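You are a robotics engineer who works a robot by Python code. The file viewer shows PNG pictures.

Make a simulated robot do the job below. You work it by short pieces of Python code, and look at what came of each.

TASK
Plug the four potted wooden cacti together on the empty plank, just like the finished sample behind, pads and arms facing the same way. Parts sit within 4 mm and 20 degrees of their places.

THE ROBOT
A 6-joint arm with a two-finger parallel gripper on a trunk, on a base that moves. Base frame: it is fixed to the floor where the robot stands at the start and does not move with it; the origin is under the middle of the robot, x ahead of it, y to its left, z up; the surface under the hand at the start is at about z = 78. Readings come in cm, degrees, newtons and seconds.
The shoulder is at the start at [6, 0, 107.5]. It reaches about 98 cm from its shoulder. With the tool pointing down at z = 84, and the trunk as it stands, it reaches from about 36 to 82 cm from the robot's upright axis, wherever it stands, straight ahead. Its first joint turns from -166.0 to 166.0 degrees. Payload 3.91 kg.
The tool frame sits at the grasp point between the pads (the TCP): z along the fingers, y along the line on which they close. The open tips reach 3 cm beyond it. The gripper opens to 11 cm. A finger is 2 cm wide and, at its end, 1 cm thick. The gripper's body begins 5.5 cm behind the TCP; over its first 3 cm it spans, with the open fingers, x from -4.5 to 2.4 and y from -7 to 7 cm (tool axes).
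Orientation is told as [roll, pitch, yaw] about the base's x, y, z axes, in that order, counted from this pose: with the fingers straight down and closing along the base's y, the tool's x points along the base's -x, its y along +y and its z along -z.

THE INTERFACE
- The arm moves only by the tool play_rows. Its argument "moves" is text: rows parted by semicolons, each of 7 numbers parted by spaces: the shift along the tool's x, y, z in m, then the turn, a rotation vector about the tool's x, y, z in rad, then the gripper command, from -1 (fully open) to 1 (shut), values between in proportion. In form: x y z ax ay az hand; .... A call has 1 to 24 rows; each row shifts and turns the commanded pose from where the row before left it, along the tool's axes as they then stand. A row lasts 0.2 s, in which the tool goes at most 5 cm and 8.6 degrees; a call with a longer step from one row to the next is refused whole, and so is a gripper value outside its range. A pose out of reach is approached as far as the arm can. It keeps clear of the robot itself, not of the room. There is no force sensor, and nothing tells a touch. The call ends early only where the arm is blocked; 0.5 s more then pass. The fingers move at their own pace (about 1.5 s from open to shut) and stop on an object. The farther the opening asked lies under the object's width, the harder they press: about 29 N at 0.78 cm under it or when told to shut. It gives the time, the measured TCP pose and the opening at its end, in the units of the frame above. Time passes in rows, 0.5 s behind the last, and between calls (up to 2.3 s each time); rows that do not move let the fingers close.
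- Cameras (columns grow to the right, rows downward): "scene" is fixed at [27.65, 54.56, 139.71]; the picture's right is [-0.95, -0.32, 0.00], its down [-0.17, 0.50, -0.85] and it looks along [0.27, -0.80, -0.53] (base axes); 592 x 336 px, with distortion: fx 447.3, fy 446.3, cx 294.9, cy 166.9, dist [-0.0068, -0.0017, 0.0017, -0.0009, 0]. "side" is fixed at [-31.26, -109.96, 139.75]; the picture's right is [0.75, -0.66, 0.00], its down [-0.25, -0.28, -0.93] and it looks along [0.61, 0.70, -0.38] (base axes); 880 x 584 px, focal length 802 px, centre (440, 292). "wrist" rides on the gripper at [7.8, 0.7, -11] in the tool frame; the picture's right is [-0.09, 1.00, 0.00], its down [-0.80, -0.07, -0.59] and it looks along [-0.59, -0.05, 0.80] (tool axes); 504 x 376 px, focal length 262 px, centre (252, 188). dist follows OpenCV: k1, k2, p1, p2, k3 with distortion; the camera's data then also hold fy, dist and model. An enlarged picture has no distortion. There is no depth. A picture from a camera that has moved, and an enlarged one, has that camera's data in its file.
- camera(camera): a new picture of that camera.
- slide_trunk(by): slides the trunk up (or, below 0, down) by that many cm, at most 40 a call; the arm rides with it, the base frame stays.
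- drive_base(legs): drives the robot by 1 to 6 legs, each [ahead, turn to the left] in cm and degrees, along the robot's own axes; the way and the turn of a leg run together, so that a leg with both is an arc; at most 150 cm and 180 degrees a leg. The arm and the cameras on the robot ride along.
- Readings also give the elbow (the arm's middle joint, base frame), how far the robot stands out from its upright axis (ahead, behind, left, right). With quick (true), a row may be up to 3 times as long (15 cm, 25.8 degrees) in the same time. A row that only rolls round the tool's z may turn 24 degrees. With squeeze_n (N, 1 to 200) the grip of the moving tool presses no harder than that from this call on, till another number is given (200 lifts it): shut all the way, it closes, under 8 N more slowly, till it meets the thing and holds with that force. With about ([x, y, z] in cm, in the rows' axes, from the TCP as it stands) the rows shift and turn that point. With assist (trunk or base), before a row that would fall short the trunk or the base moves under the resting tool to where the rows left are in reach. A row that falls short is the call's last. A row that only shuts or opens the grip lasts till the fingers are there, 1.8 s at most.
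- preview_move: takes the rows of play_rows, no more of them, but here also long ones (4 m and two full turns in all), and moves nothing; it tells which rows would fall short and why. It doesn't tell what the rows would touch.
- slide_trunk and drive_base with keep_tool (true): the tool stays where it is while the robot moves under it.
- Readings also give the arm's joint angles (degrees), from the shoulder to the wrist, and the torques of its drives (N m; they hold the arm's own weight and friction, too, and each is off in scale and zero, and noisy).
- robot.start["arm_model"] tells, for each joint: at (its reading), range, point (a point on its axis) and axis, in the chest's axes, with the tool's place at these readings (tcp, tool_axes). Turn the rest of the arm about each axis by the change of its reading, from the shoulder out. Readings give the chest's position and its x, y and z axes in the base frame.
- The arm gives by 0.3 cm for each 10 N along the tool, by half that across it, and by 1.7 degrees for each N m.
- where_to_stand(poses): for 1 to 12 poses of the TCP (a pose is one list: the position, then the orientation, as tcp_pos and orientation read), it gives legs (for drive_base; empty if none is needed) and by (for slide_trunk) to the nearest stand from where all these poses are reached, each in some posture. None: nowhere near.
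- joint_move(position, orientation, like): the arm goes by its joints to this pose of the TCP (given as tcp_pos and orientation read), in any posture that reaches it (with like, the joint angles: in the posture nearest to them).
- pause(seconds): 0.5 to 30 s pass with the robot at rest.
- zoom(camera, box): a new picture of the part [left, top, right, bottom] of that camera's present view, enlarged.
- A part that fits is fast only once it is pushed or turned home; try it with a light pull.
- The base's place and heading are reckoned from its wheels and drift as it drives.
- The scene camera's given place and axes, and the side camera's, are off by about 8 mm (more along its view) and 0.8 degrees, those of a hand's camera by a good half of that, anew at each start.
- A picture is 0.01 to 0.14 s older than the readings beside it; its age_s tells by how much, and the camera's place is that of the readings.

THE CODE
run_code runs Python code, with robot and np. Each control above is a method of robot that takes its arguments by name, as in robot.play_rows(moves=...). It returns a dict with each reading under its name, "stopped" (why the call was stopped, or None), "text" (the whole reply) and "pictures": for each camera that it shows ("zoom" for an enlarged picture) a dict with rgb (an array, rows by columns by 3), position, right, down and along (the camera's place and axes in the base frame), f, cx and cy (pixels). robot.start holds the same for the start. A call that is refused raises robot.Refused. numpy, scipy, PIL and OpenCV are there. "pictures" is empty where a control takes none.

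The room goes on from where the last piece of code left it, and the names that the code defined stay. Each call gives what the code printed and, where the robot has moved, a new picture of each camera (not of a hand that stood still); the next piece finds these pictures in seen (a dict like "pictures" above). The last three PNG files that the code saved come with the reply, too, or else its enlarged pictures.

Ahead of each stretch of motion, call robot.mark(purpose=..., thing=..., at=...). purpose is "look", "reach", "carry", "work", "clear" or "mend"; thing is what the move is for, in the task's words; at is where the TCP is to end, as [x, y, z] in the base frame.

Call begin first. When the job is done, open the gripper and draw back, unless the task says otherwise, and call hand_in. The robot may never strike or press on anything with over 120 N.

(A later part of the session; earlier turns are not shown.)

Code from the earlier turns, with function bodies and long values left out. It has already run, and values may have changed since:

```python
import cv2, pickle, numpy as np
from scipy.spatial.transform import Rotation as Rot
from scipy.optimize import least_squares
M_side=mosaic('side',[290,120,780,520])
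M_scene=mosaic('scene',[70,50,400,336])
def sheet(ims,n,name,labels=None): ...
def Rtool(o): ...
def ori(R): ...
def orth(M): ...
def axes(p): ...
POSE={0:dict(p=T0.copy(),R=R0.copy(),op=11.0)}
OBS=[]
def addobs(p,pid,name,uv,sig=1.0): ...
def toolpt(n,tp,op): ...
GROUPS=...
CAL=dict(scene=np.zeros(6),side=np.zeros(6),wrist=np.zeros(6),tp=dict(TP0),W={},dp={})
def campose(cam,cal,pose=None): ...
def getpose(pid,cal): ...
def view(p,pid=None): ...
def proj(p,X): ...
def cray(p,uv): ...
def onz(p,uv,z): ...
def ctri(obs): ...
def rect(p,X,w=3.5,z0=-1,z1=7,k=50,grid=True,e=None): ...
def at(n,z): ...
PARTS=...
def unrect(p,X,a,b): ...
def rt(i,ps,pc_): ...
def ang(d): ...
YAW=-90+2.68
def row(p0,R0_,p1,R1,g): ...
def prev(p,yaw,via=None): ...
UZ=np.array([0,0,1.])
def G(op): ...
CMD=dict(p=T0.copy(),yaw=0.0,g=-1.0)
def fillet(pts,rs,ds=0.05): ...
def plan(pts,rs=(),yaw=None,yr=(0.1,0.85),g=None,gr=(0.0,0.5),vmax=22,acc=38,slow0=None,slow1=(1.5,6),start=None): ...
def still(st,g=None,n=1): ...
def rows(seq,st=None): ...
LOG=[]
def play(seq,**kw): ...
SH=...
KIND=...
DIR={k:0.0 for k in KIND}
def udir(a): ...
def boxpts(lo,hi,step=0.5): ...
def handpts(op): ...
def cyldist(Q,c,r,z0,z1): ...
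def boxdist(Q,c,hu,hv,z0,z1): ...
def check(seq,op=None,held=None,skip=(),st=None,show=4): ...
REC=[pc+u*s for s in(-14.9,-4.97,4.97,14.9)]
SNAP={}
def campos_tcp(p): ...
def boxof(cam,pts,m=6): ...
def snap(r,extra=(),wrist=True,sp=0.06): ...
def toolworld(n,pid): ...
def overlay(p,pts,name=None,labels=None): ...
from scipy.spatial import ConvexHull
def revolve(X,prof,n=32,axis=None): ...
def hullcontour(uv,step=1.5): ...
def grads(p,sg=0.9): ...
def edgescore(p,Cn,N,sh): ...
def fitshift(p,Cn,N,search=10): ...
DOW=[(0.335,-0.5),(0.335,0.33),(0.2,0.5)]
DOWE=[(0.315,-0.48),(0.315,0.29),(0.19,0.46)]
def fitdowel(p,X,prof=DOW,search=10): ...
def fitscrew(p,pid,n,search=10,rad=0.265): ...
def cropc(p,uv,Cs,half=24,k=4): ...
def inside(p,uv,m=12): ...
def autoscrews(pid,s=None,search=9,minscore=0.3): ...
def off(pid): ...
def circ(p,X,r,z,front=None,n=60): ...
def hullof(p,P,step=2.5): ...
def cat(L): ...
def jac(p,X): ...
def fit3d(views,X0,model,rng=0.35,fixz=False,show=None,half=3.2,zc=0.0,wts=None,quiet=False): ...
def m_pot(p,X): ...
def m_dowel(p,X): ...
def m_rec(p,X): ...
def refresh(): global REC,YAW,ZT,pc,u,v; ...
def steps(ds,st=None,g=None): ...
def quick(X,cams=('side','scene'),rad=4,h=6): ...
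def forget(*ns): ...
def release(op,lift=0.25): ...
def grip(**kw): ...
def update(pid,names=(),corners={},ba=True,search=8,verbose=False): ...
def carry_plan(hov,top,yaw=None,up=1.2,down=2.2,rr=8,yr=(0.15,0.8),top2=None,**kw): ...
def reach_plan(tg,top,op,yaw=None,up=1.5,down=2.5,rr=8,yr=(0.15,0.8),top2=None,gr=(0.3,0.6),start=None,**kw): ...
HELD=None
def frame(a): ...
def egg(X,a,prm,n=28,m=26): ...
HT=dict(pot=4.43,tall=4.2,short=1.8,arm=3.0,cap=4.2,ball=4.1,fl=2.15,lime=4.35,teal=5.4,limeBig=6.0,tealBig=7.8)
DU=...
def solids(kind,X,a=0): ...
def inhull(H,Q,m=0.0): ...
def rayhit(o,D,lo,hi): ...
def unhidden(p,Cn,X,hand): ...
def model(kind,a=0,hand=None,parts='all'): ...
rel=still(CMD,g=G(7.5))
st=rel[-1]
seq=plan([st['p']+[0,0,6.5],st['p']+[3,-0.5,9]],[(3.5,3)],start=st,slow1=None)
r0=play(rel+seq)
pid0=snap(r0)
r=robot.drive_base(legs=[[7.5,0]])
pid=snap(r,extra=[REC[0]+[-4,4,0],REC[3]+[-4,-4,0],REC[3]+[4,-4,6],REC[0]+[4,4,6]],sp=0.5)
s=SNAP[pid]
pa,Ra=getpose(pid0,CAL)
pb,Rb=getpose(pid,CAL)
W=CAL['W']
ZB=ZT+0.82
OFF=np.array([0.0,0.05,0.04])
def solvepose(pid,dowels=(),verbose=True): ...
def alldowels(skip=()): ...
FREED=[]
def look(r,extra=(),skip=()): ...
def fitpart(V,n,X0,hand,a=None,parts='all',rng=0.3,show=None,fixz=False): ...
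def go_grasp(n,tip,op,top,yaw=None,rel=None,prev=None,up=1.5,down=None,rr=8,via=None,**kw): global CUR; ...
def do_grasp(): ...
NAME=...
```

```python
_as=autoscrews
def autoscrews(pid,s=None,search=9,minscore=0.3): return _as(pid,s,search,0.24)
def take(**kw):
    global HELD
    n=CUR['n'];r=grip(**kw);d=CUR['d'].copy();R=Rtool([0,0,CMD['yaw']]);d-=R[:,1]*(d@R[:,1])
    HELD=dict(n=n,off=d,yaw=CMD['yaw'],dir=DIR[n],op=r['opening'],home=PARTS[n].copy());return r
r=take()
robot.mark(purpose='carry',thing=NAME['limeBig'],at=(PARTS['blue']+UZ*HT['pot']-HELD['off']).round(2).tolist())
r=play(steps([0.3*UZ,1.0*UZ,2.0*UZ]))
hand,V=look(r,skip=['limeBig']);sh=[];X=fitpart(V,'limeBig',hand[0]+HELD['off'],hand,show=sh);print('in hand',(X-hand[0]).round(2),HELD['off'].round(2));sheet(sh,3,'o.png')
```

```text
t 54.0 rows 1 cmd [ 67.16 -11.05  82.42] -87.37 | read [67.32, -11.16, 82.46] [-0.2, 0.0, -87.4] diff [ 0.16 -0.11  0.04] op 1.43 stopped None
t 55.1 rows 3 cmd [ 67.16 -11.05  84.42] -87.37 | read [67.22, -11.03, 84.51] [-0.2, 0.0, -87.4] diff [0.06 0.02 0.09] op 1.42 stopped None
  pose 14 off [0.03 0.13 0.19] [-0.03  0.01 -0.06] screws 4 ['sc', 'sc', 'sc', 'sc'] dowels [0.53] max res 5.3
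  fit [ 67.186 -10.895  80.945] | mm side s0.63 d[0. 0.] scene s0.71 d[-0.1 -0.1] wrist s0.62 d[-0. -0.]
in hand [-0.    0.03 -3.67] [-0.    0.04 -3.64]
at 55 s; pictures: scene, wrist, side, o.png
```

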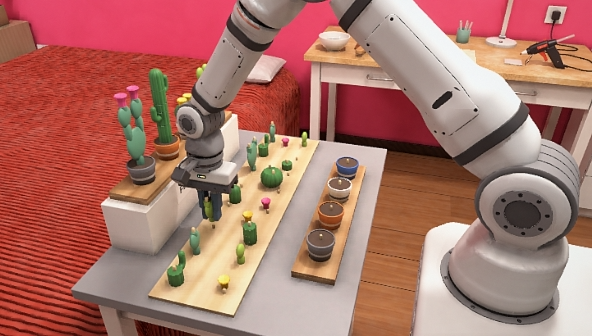

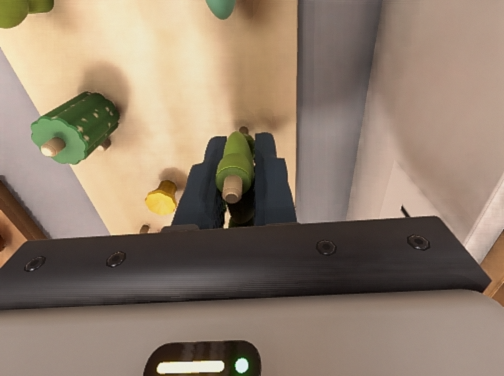

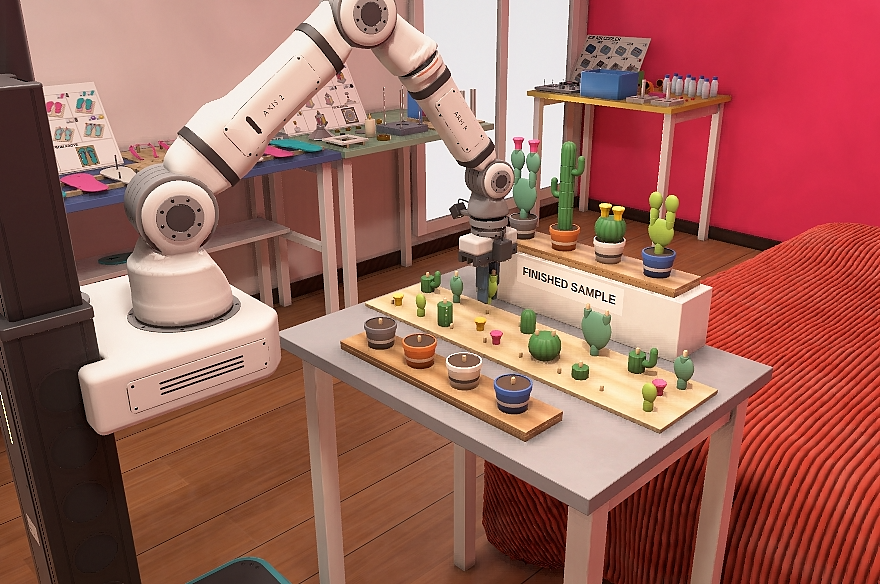

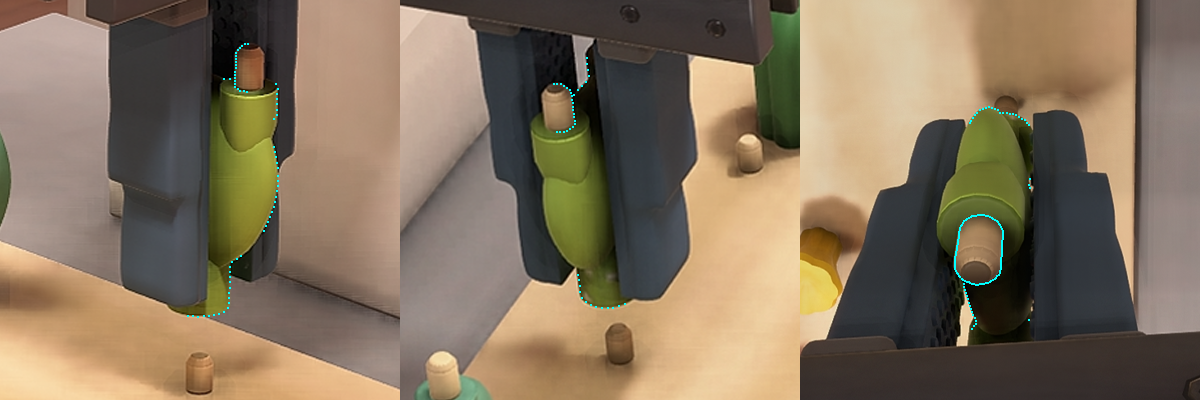

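```python
HELD['off']=X-hand[0];FREED.append(HELD['home']+0.46*UZ)
def seat_of(n,du=0.0): return PARTS[n]+udir(DIR[n])*du+UZ*HT[KIND[n]]
def go_place(seat,top,yaw=None,gap=0.3,via=None,**kw):
    global PL
    yaw=CMD['yaw'] if yaw is None else yaw;dy=yaw-HELD['yaw'];ho=Rot.from_euler('z',dy,degrees=True).apply(HELD['off'])
    tg=seat-ho-OFF;hov=tg+UZ*(1.0+gap)
    seq=via(hov) if via else carry_plan(hov,top,yaw=yaw,**kw)
    assert all(q['g']==1.0 for q in seq)
    check(seq,op=HELD['op'],held=HELD,show=5);txt=robot.preview_move(moves=rows(seq[:24]))['text']
    if 'every row' not in txt: print(txt);raise RuntimeError('reach')
    PL=dict(seat=seat.copy(),tg=tg,seq=seq,ho=ho,dir=HELD['dir']+dy,gap=gap)
def measure(r,X0=None,rng=0.3,base=False):
    n=HELD['n'];hand,V=look(r,extra=[PL['seat']+[3,3,-2],PL['seat']+[-3,-3,-2]],skip=[n]);sh=[]
    X=fitpart(V,n,hand[0]+PL['ho'] if X0 is None else X0,hand,a=PL['dir'],show=sh,rng=rng)
    if base: Xb=fitpart(V,n,X,hand,a=PL['dir'],parts='base',rng=0.15,fixz=True);print('  base - whole',(Xb-X).round(2))
    PL.update(X=X,hand=hand,V=V,sh=sh)
    print('part - seat',(X-PL['seat']).round(2),'slip in hand',(X-hand[0]-PL['ho']).round(2));sheet(sh,3,'o.png');return X
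def do_place():
    robot.mark(purpose='carry',thing=NAME[HELD['n']],at=PL['tg'].round(2).tolist());r=play(PL['seq']);X=measure(r,base=True)
    D=PL['seat']+0.5*UZ;sh=[]
    def md(p,Y):
        Cn,N=m_dowel(p,Y);ok=unhidden(p,Cn,Y,PL['hand'])
        for s_ in solids(KIND[HELD['n']],X,PL['dir'])[0]: ok&=~inhull(ConvexHull(proj(p,s_)),Cn,-1.0)
        return (Cn[ok],N[ok]) if ok.sum()>6 else (np.array([[2.,2]]*3),np.array([[1.,0]]*3))
    D2=fit3d(PL['V'],D,md,0.12,fixz=True,show=sh,half=1.8,zc=0.6);print('dowel - expected',(D2-D).round(2));sheet(PL['sh']+sh,3,'o.png')
go_place(seat_of('blue'),92.5,up=0.3,rr=10)
do_place()
```

```text
15 rows; clear: [('part-blue', 0.43, 14), ('hand-blue', 1.02, 14), ('hand-pedestal', 1.5, 0), ('hand-splank', 1.56, 0), ('hand-sample', 2.96, 0)]
t 58.4 rows 15 cmd [ 44.37 -39.45  88.31] -87.37 | read [44.44, -39.69, 88.25] [-0.2, 0.0, -87.4] diff [ 0.07 -0.24 -0.06] op 1.42 stopped None
  pose 15 off [-0.11  0.01 -0.08] [-0.06  0.03 -0.06] screws 4 ['sc', 'sc', 'sc', 'sc'] dowels [0.54, 0.61, 0.69] max res 0.4
  fit [ 44.256 -39.423  84.564] | mm side s0.57 d[ 0.1 -0. ] scene s0.54 d[ 0.  -0.2] wrist s0.61 d[-0. -0.]
  fit [ 44.277 -39.423  84.564] | mm side s0.62 d[0.  0.2] scene s0.37 d[0.5 0. ] wrist s0.49 d[ 0.2 -0. ]
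  base - whole [0.02 0.   0.  ]
part - seat [-0.11 -0.05  1.18] slip in hand [ 0.   -0.01  0.  ]
  fit [ 44.373 -39.375  83.879] | mm side s0.38 d[-0.  -0.4] scene s0.45 d[-0.1 -0.4] wrist s0.41 d[ 0.1 -0. ]
dowel - expected [0.01 0.   0.  ]
at 58 s; pictures: scene, wrist, side, o.png
```

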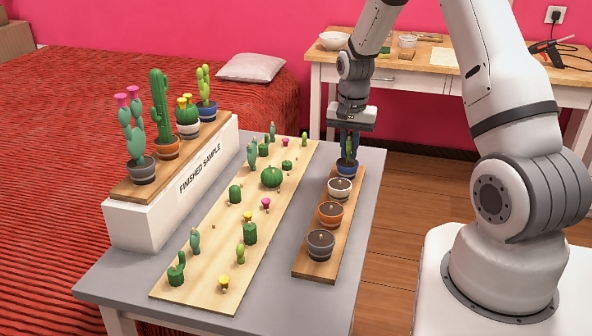

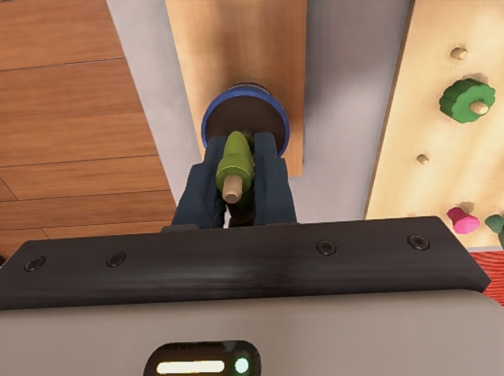

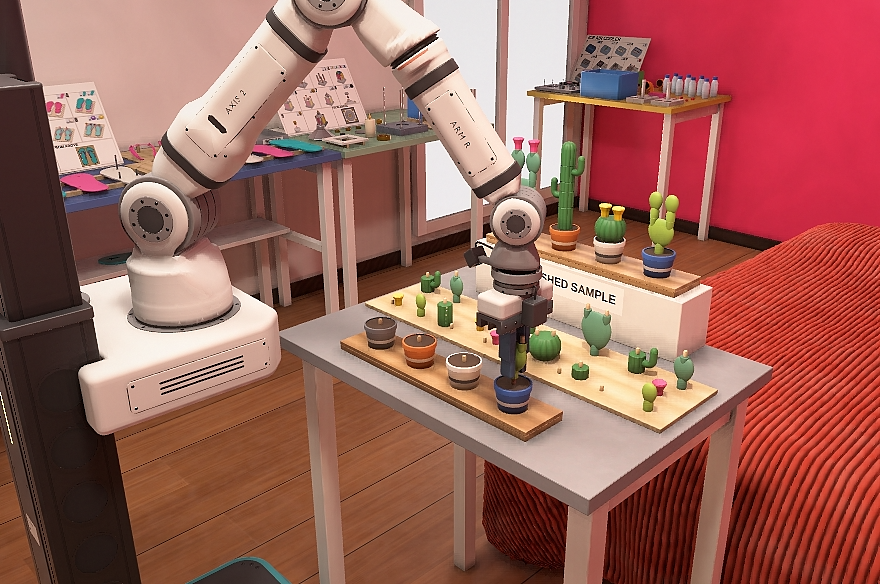

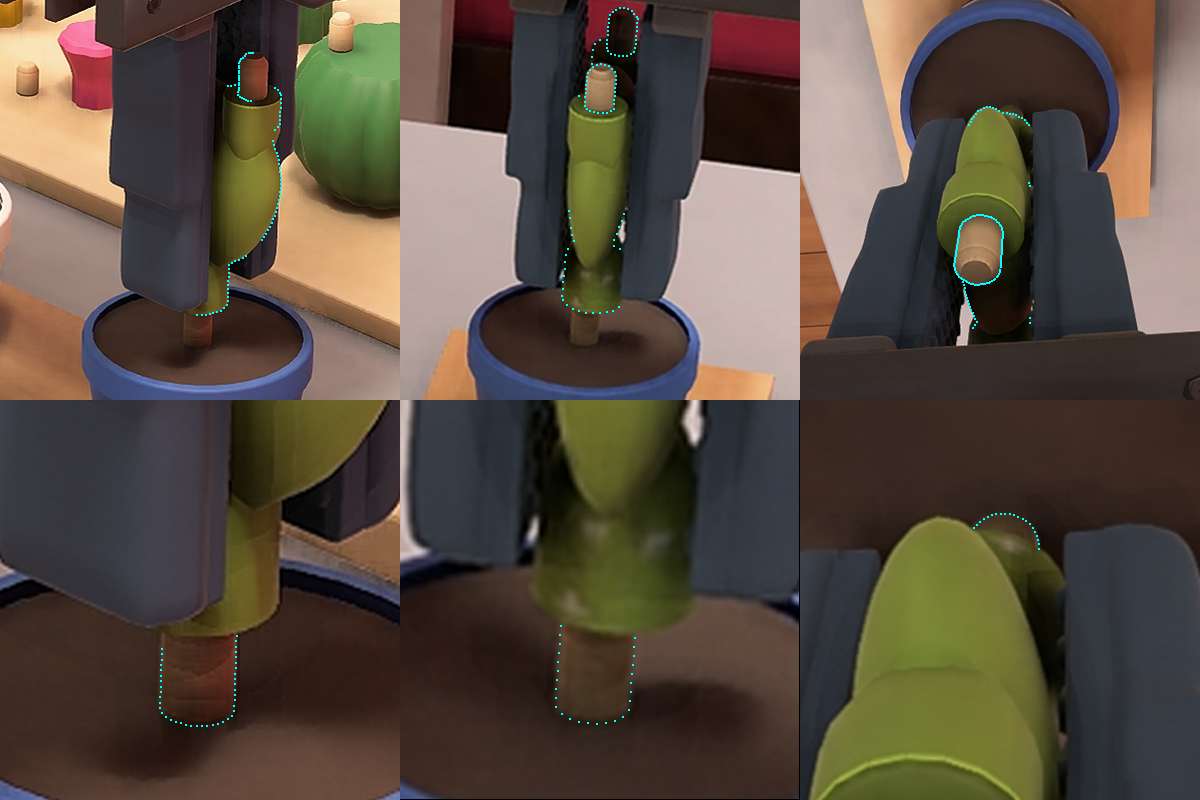

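```python
def enter(depth=0.55,w=0.45):
    e=PL['X']-PL['seat'];dev=PL['hand'][0]-CMD['p']-OFF
    c=-(e-w*dev)*[1,1,0];dz=depth-(e[2]-0.7*dev[2]);print('correct',c.round(2))
    robot.mark(purpose='work',thing=NAME[HELD['n']],at=PL['tg'].round(2).tolist())
    r=play(steps([c,c+UZ*dz*0.45,c+UZ*dz]) if np.linalg.norm(c)>0.04 else steps([c+UZ*dz*0.4,c+UZ*dz]))
    return measure(r)
X=enter()
```

```text
correct [ 0.06  0.03 -0.  ]
t 59.4 rows 3 cmd [ 44.43 -39.42  87.59] -87.37 | read [44.51, -39.38, 87.49] [-0.2, 0.0, -87.4] diff [ 0.08  0.04 -0.1 ] op 1.42 stopped None
  pose 16 off [-0.01  0.02 -0.04] [-0.03  0.01 -0.05] screws 4 ['sc', 'sc', 'sc', 'sc'] dowels [0.55, 0.61, 0.69] max res 0.4
  fit [ 44.418 -39.387  83.882] | mm side s0.59 d[ 0.1 -0. ] scene s0.49 d[ 0. -0.] wrist s0.60 d[-0.  -0.1]
part - seat [ 0.05 -0.01  0.5 ] slip in hand [ 0.   -0.01  0.  ]
at 59 s; pictures: scene, wrist, side, o.png
```

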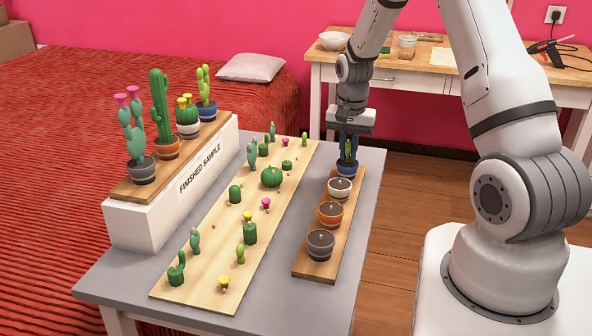

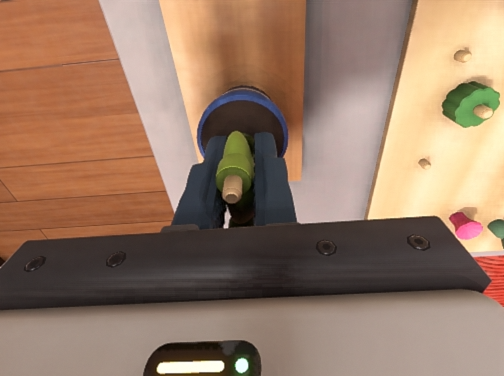

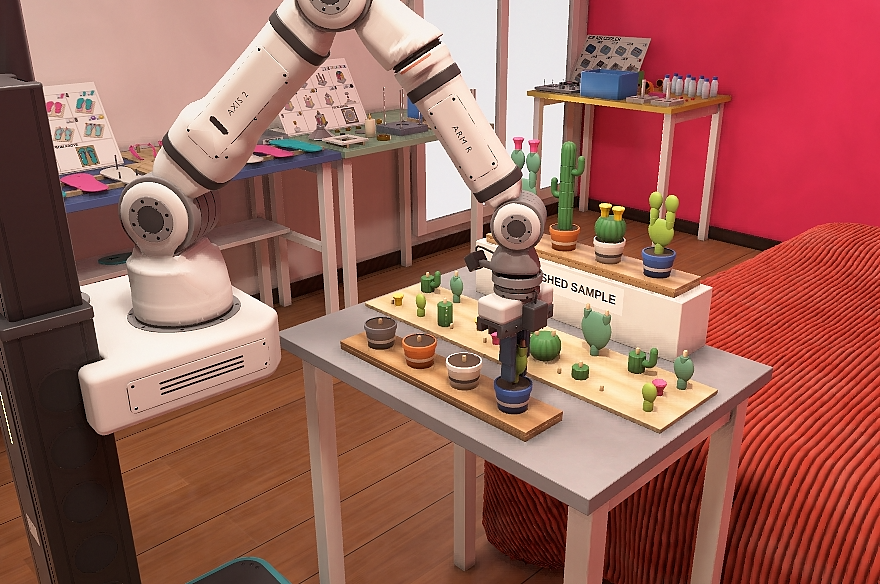

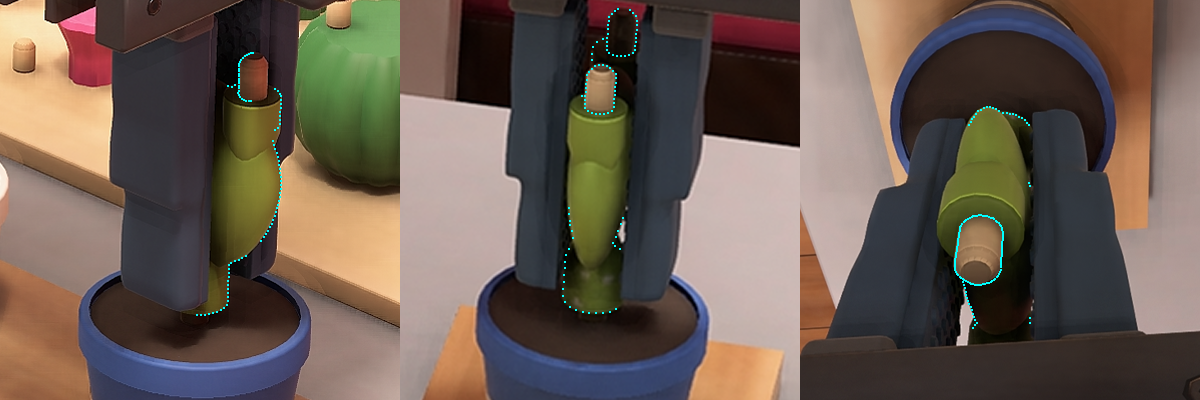

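```python
def press(over=0.5):
    e=PL['X']-PL['seat'];dev=PL['hand'][0]-CMD['p']-OFF;z=e[2]-dev[2]
    PL['z0']=CMD['p'][2]-z
    r=play(steps([-UZ*z*0.7,-UZ*(z+over*0.5),-UZ*(z+over)]));print(r['joint torques'])
    return measure(r,X0=PL['seat']+0.1*UZ)
print(LOG[-1][1]['joint torques'])
X=press()
```

```text
[1.36, -19.16, -0.07, -5.27, -0.05, -0.07, 0.01]
t 60.1 rows 3 cmd [ 44.43 -39.42  86.51] -87.37 | read [44.52, -39.6, 87.0] [-0.1, -0.1, -87.4] diff [ 0.09 -0.18  0.49] op 1.42 stopped None
[0.44, -11.82, -0.08, -2.91, -0.09, -0.45, 0.06]
  pose 17 off [-0.01 -0.03  0.52] [ 0.03  0.01 -0.06] screws 4 ['sc', 'sc', 'sc', 'sc'] dowels [0.56, 0.62, 0.68] max res 0.3
  fit [ 44.405 -39.442  83.374] | mm side s0.54 d[0. 0.] scene s0.43 d[-0.2 -0. ] wrist s0.60 d[ 0.1 -0.2]
part - seat [ 0.04 -0.07 -0.  ] slip in hand [-0.01 -0.02  0.02]
at 60 s; pictures: scene, wrist, side, o.png
```

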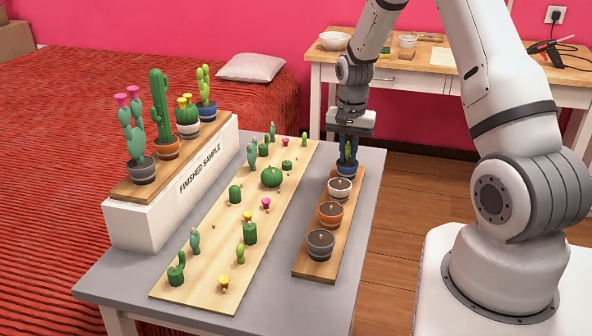

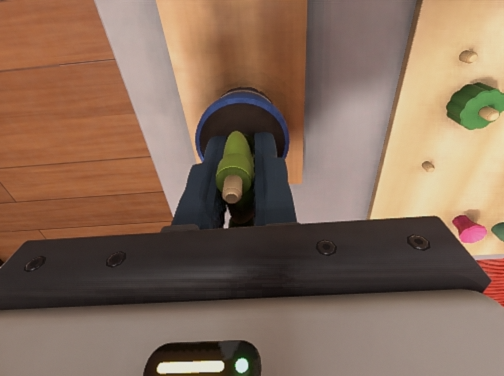

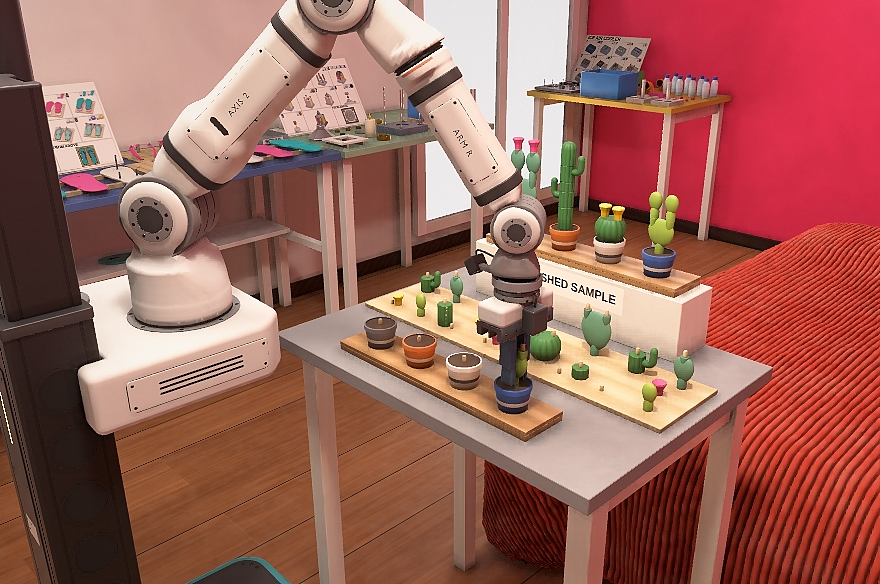

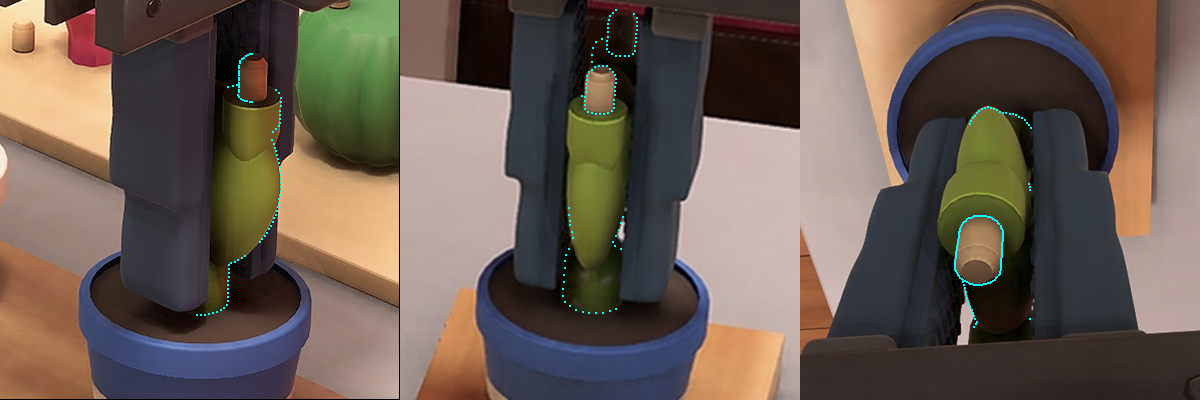

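```python
def pull(pot,h=0.25):
    z=PL['z0']-CMD['p'][2]
    r=play(steps([UZ*(z*0.8),UZ*(z+h)]));print(r['joint torques'])
    hand,V=look(r,extra=[PARTS[pot]+[3.5,3.5,-1],PARTS[pot]+[-3.5,-3.5,-1],PARTS[pot]+[3.5,-3.5,-1],PARTS[pot]+[-3.5,3.5,-1]],skip=list(PARTS)[:0]+[HELD['n']]);sh=[]
    X=fitpart(V,HELD['n'],hand[0]+PL['ho'],hand,a=PL['dir'],show=sh)
    def mp(p,Y):
        L=[hullof(p,revolve(Y,[(2.2,0.7),(2.76,3.72),(2.78,4.5),(2.7,4.6)])),circ(p,Y,2.52,4.6,n=90),circ(p,Y,2.76,3.74,front=0.2,n=90)]
        Cn,N=cat(L);ok=unhidden(p,Cn,Y,hand);return Cn[ok],N[ok]
    Y=fit3d(V[:2],PARTS[pot]+0.12*UZ,mp,0.28,show=sh,half=4,zc=2.5)
    print('PULL: part rose',(X-PL['seat']).round(2),'pot rose',(Y-PARTS[pot]).round(2),'slip',(X-hand[0]-PL['ho']).round(2));sheet(sh,5,'o.png');PL.update(X=X,hand=hand);return X,Y
X,Y=pull('blue')
```

```text
t 61.0 rows 2 cmd [ 44.43 -39.42  87.26] -87.37 | read [44.48, -39.53, 87.18] [-0.2, 0.0, -87.4] diff [ 0.05 -0.11 -0.08] op 1.42 stopped None
[0.57, -18.83, 0.07, -4.73, -0.05, -0.04, 0.03]
  pose 18 off [-0.   -0.02 -0.05] [-0.06  0.01 -0.09] screws 4 ['sc', 'sc', 'sc', 'sc'] dowels [0.54, 0.61, 0.69] max res 0.4
  fit [ 44.426 -39.437  83.524] | mm side s0.56 d[ 0.2 -0.1] scene s0.45 d[ 0.  -0.1] wrist s0.60 d[-0.  0.]
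  fit [ 44.396 -39.415  78.987] | mm side s0.41 d[ 0. -0.] scene s0.53 d[0.1 0.1]
PULL: part rose [ 0.06 -0.06  0.15] pot rose [ 0.03 -0.04  0.03] slip [ 0.   -0.02 -0.01]
at 61 s; pictures: scene, wrist, side, o.png
```

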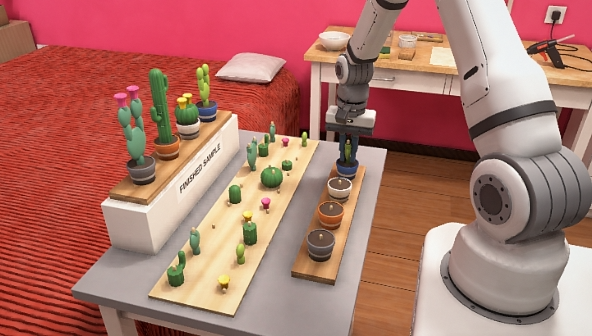

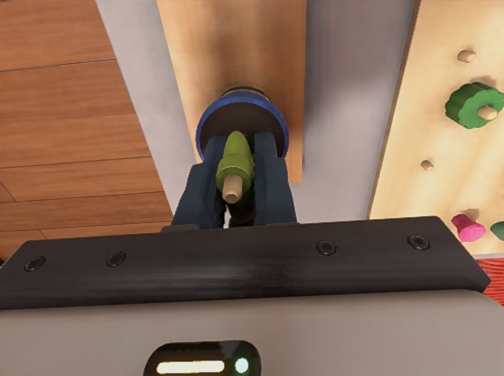

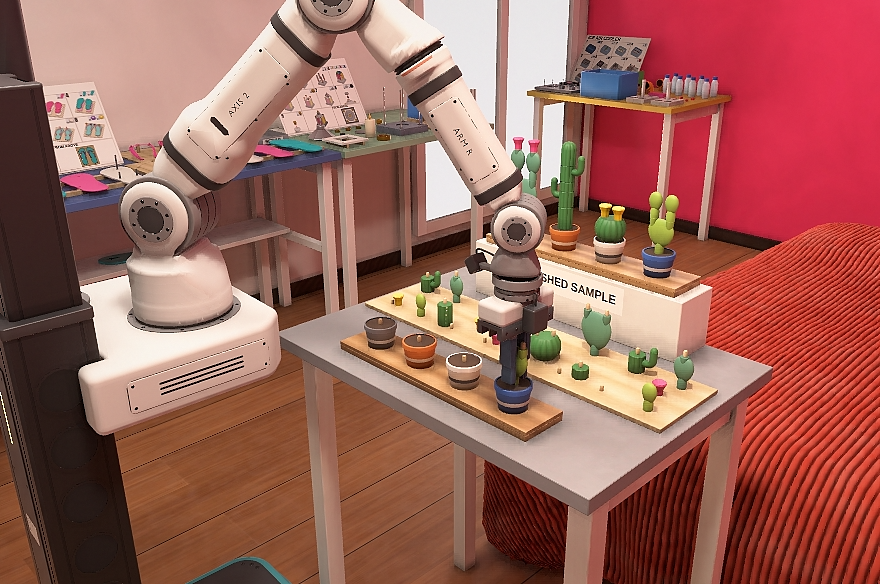

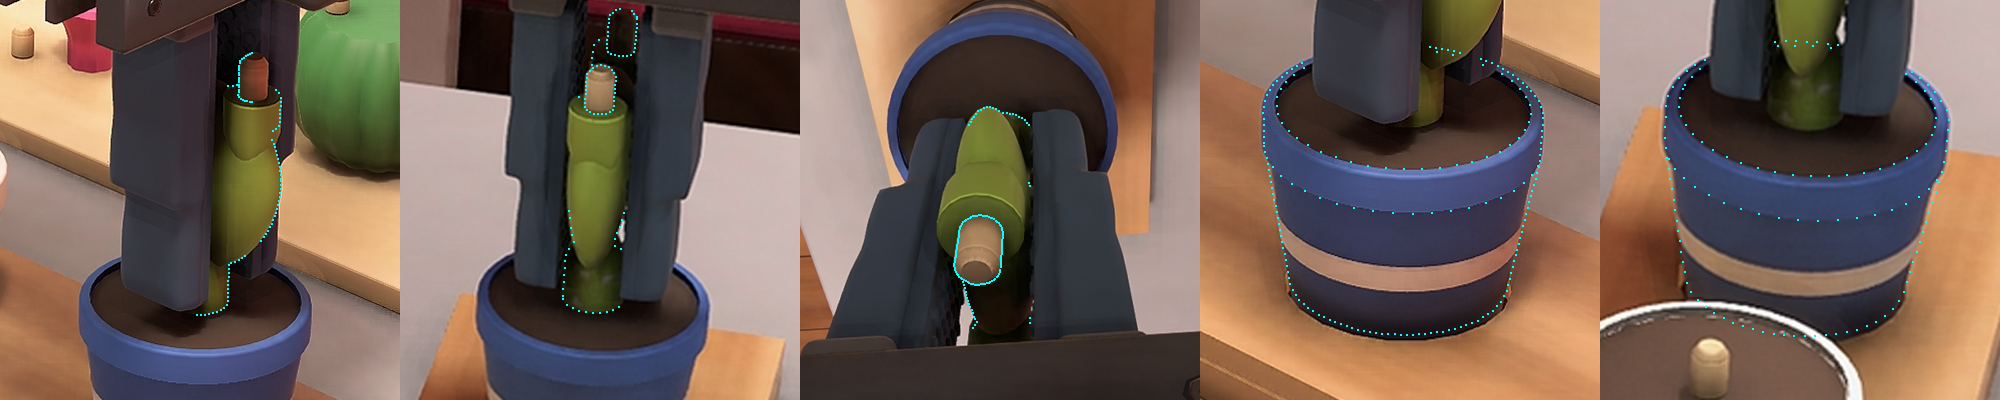

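```python
ims=[]
for cam in('side','scene'):
    for k in(15,16,17,18):
        ims.append(rect(SNAP[k][cam],PARTS['blue'],w=3.2,z0=0,z1=7,k=70))
sheet(ims,4,'o.png',['hover','half','press','pull']*2)
```

```text
at 61 s; pictures: o.png
```

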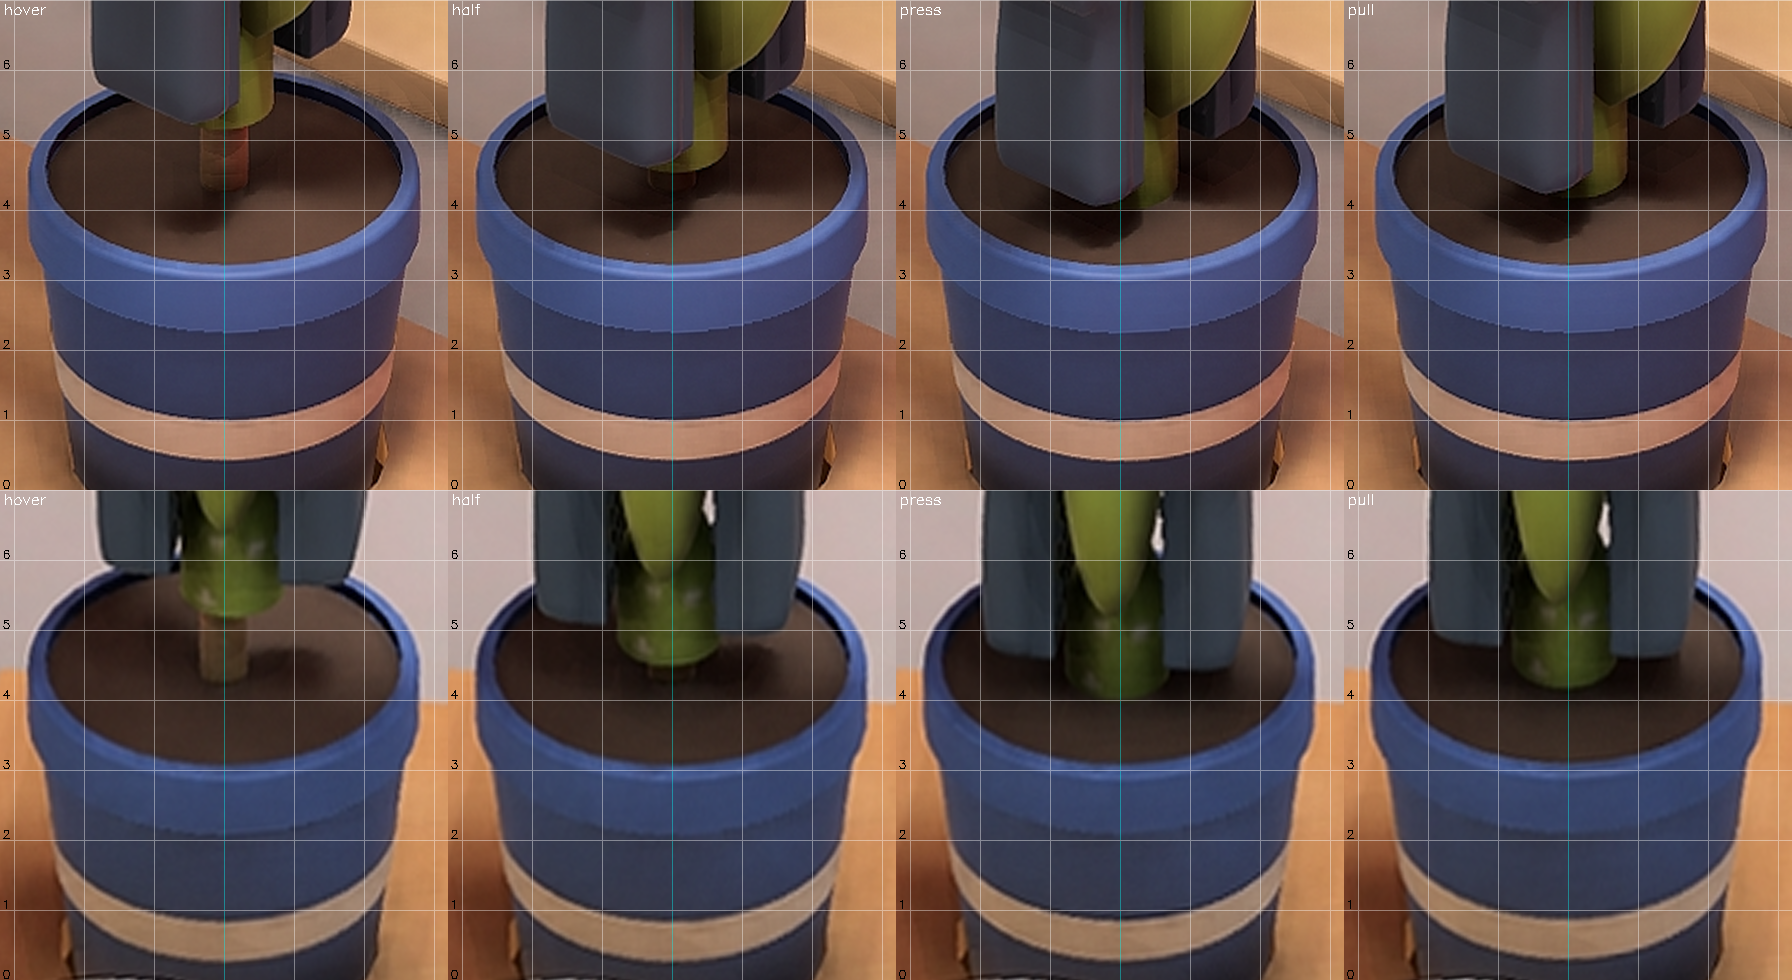

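```python
z=PL['z0']-CMD['p'][2];c=np.array([-0.02,0.02,0])
r=play(steps([UZ*(z+0.8)+c,UZ*(z+1.4)+c,UZ*(z+1.1)+c,UZ*(z+0.55)+c]))
X=measure(r)
assert X[2]-PL['seat'][2]<0.7
z=PL['z0']-CMD['p'][2]
r=play(steps([UZ*(z+0.1),UZ*(z-0.4),UZ*(z-0.8),UZ*(z-1.1),UZ*(z-1.1)]));print(r['joint torques'])
X=measure(r,X0=PL['seat'])
```

```text
t 62.2 rows 4 cmd [ 44.41 -39.4   87.56] -87.37 | read [44.5, -39.31, 87.37] [-0.2, 0.0, -87.4] diff [ 0.09  0.09 -0.19] op 1.42 stopped None
  pose 19 off [0.01 0.05 0.01] [-0.08  0.02 -0.08] screws 4 ['sc', 'sc', 'sc', 'sc'] dowels [0.54, 0.59, 0.68] max res 0.5
  fit [ 44.416 -39.338  83.883] | mm side s0.57 d[ 0.1 -0.2] scene s0.49 d[-0.1 -0.1] wrist s0.61 d[-0. -0.]
part - seat [0.05 0.04 0.5 ] slip in hand [ 0.   -0.02 -0.01]
t 63.3 rows 5 cmd [ 44.41 -39.4   85.91] -87.37 | read [44.49, -39.42, 87.01] [0.2, -0.2, -87.4] diff [ 0.08 -0.02  1.1 ] op 1.43 stopped None
[0.18, -5.93, 0.12, 0.67, -0.14, -0.39, 0.08]
  pose 20 off [-0.14  0.09  0.01] [ 0.09 -0.08 -0.06] screws 2 ['sc', 'sc'] dowels [] max res 3.7
  fit [ 44.441 -39.375  83.367] | mm side s0.54 d[0. 0.] scene s0.52 d[-0.3  0. ] wrist s0.19 d[-0.3  0.8]
part - seat [ 0.07  0.   -0.01] slip in hand [ 0.17 -0.09  1.11]
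at 63 s; pictures: scene, wrist, side, o.png
```

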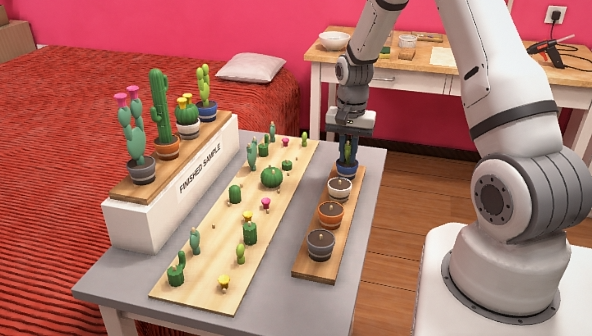

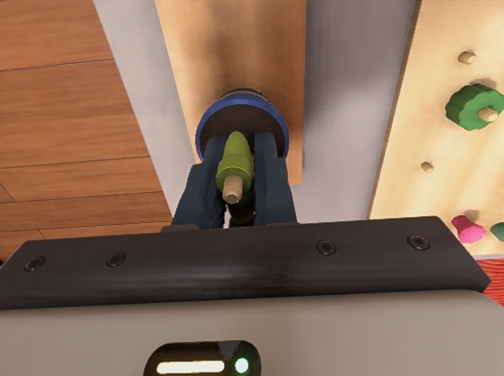

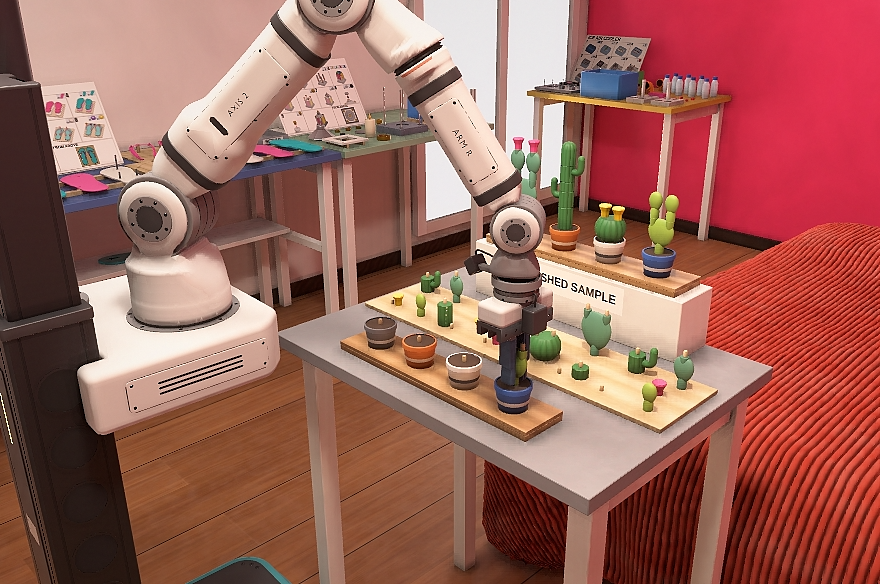

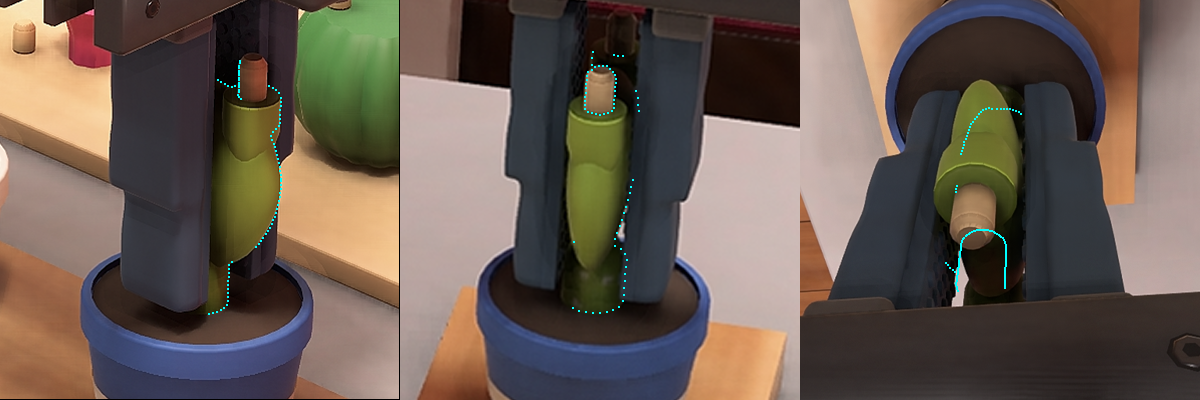

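```python
_sp=solvepose
def solvepose(pid,dowels=(),verbose=True):
    P=POSE[pid];dz=P['read'][2]+0.06-P['cmd']['p'][2]
    if abs(dz)>0.22: P['free']=1;P['p']=P['cmd']['p']+OFF*[1,1,0]+UZ*dz
    return _sp(pid,dowels,verbose)
X,Y=pull('blue',0.35)
```

```text
t 64.1 rows 2 cmd [ 44.41 -39.4   87.36] -87.37 | read [44.57, -39.55, 87.29] [0.0, 0.1, -87.4] diff [ 0.16 -0.15 -0.07] op 1.42 stopped None
[0.46, -18.51, -0.11, -5.04, -0.03, -0.02, 0.05]
  pose 21 off [-0.02 -0.03 -0.09] [-0.03  0.04 -0.02] screws 4 ['sc', 'sc', 'sc', 'sc'] dowels [0.55, 0.62, 0.69] max res 0.5
  fit [ 44.398 -39.42   83.631] | mm side s0.58 d[ 0. -0.] scene s0.47 d[-0.3 -0.2] wrist s0.59 d[-0.1 -0.1]
  fit [ 44.42  -39.387  78.987] | mm side s0.41 d[ 0. -0.] scene s0.52 d[0. 0.]
PULL: part rose [ 0.03 -0.04  0.25] pot rose [ 0.05 -0.01  0.03] slip [ 0.01 -0.02  0.03]
at 64 s; pictures: scene, wrist, side, o.png
```

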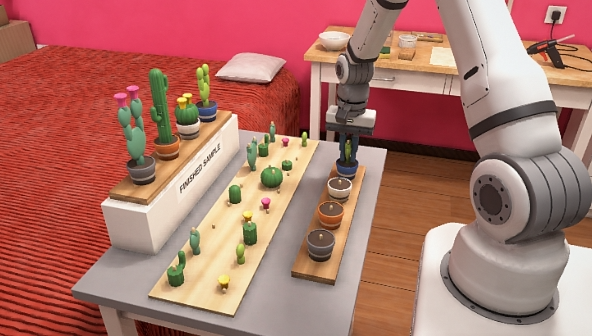

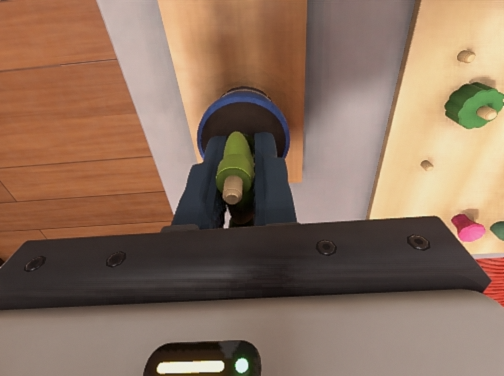

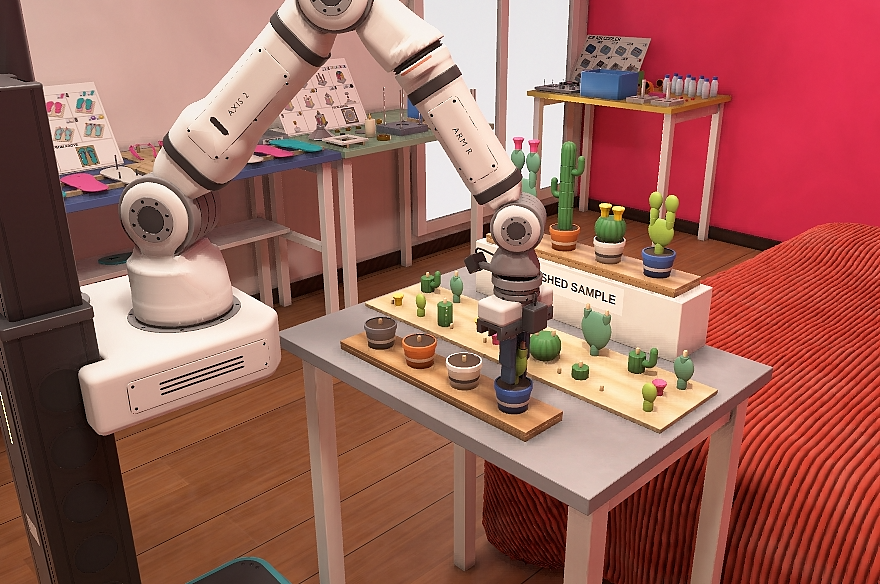

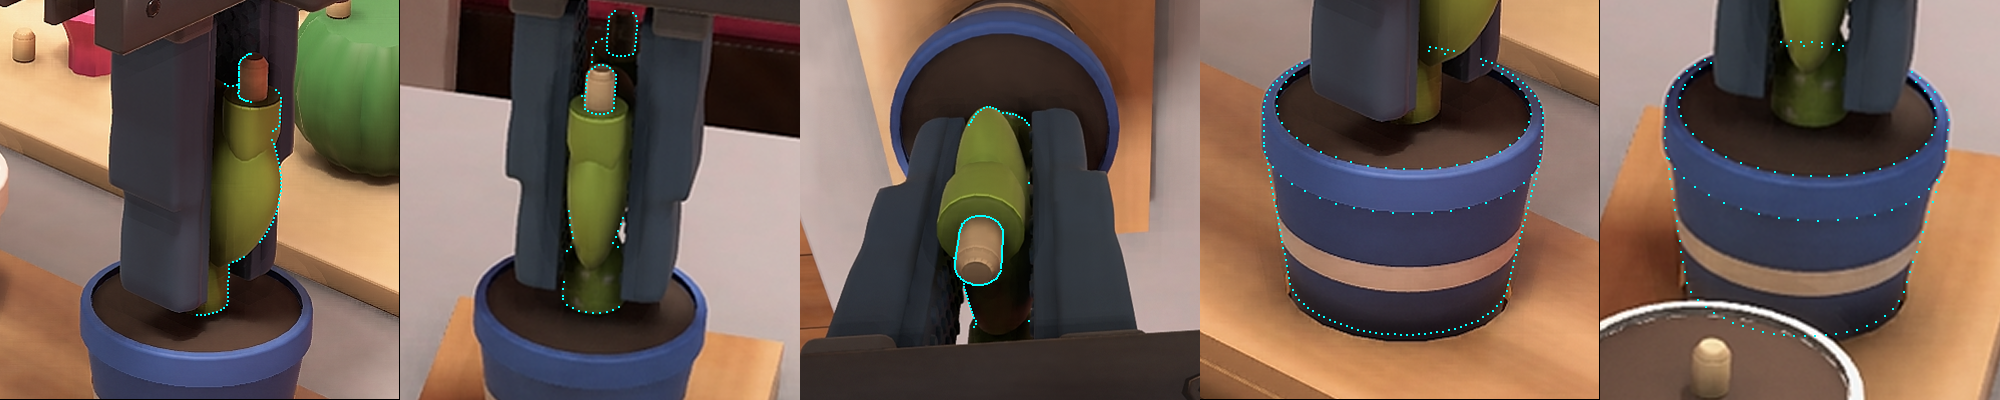

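```python
def setdown(over=0.08,c=None):
    global HELD
    e=PL['X']-PL['seat'];dev=PL['hand'][0]-CMD['p']-OFF;z=e[2]-0.7*dev[2];c=np.zeros(3) if c is None else c
    r=play(steps([c-UZ*(z+over)*0.65,c-UZ*(z+over)]) if z>0.35 else steps([c-UZ*(z+over)]))
    n=HELD['n'];PARTS[n]=PL['seat'].copy();DIR[n]=PL['dir'];HELD=None;return r
OFF=np.array([-0.02,0.02,-0.02])
PARTS['blue'][:2]=Y[:2];PL['seat']=seat_of('blue')
setdown(0.12)
go_grasp('lime2',0.6,3.4,96.0,rel=3.4,prev='limeBig',up=6.0,rr=5,top2=92,down=4.0)
do_grasp()
```

```text
t 64.5 rows 1 cmd [ 44.41 -39.4   86.94] -87.37 | read [44.35, -39.35, 86.89] [-0.1, 0.1, -87.4] diff [-0.06  0.05 -0.05] op 1.42 stopped None
14 rows; clear: [('hand-blue', 0.62, 0), ('hand-lime2', 0.95, 10), ('hand-limeBig', 0.96, 0), ('hand-pink2', 1.32, 13)]
t 65.4 rows 1 cmd [ 44.41 -39.4   86.94] -87.37 | read [44.48, -39.41, 86.94] [-0.1, 0.1, -87.4] diff [ 0.07 -0.01  0.  ] op 3.37 stopped None
t 68.6 rows 14 cmd [ 59.56 -52.47  82.38] -87.37 | read [59.57, -52.54, 82.33] [-0.1, 0.1, -87.4] diff [ 0.01 -0.07 -0.05] op 3.37 stopped None
  pose 22 off [-0.08 -0.03 -0.16] [-0.04  0.04 -0.07] screws 4 ['sc', 'sc', 'sc', 'sc'] dowels [0.64] max res 0.4
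  fit [ 59.563 -52.424  78.76 ] | mm side s0.54 d[0.1 0.2] scene s0.68 d[0.  0.1] wrist s0.63 d[ 0.  -0.2]
part moved [0.02 0.02 0.  ] part - hand: along tool x,y [0.05 0.07] z -3.46
at 69 s; pictures: scene, wrist, side, o.png
```

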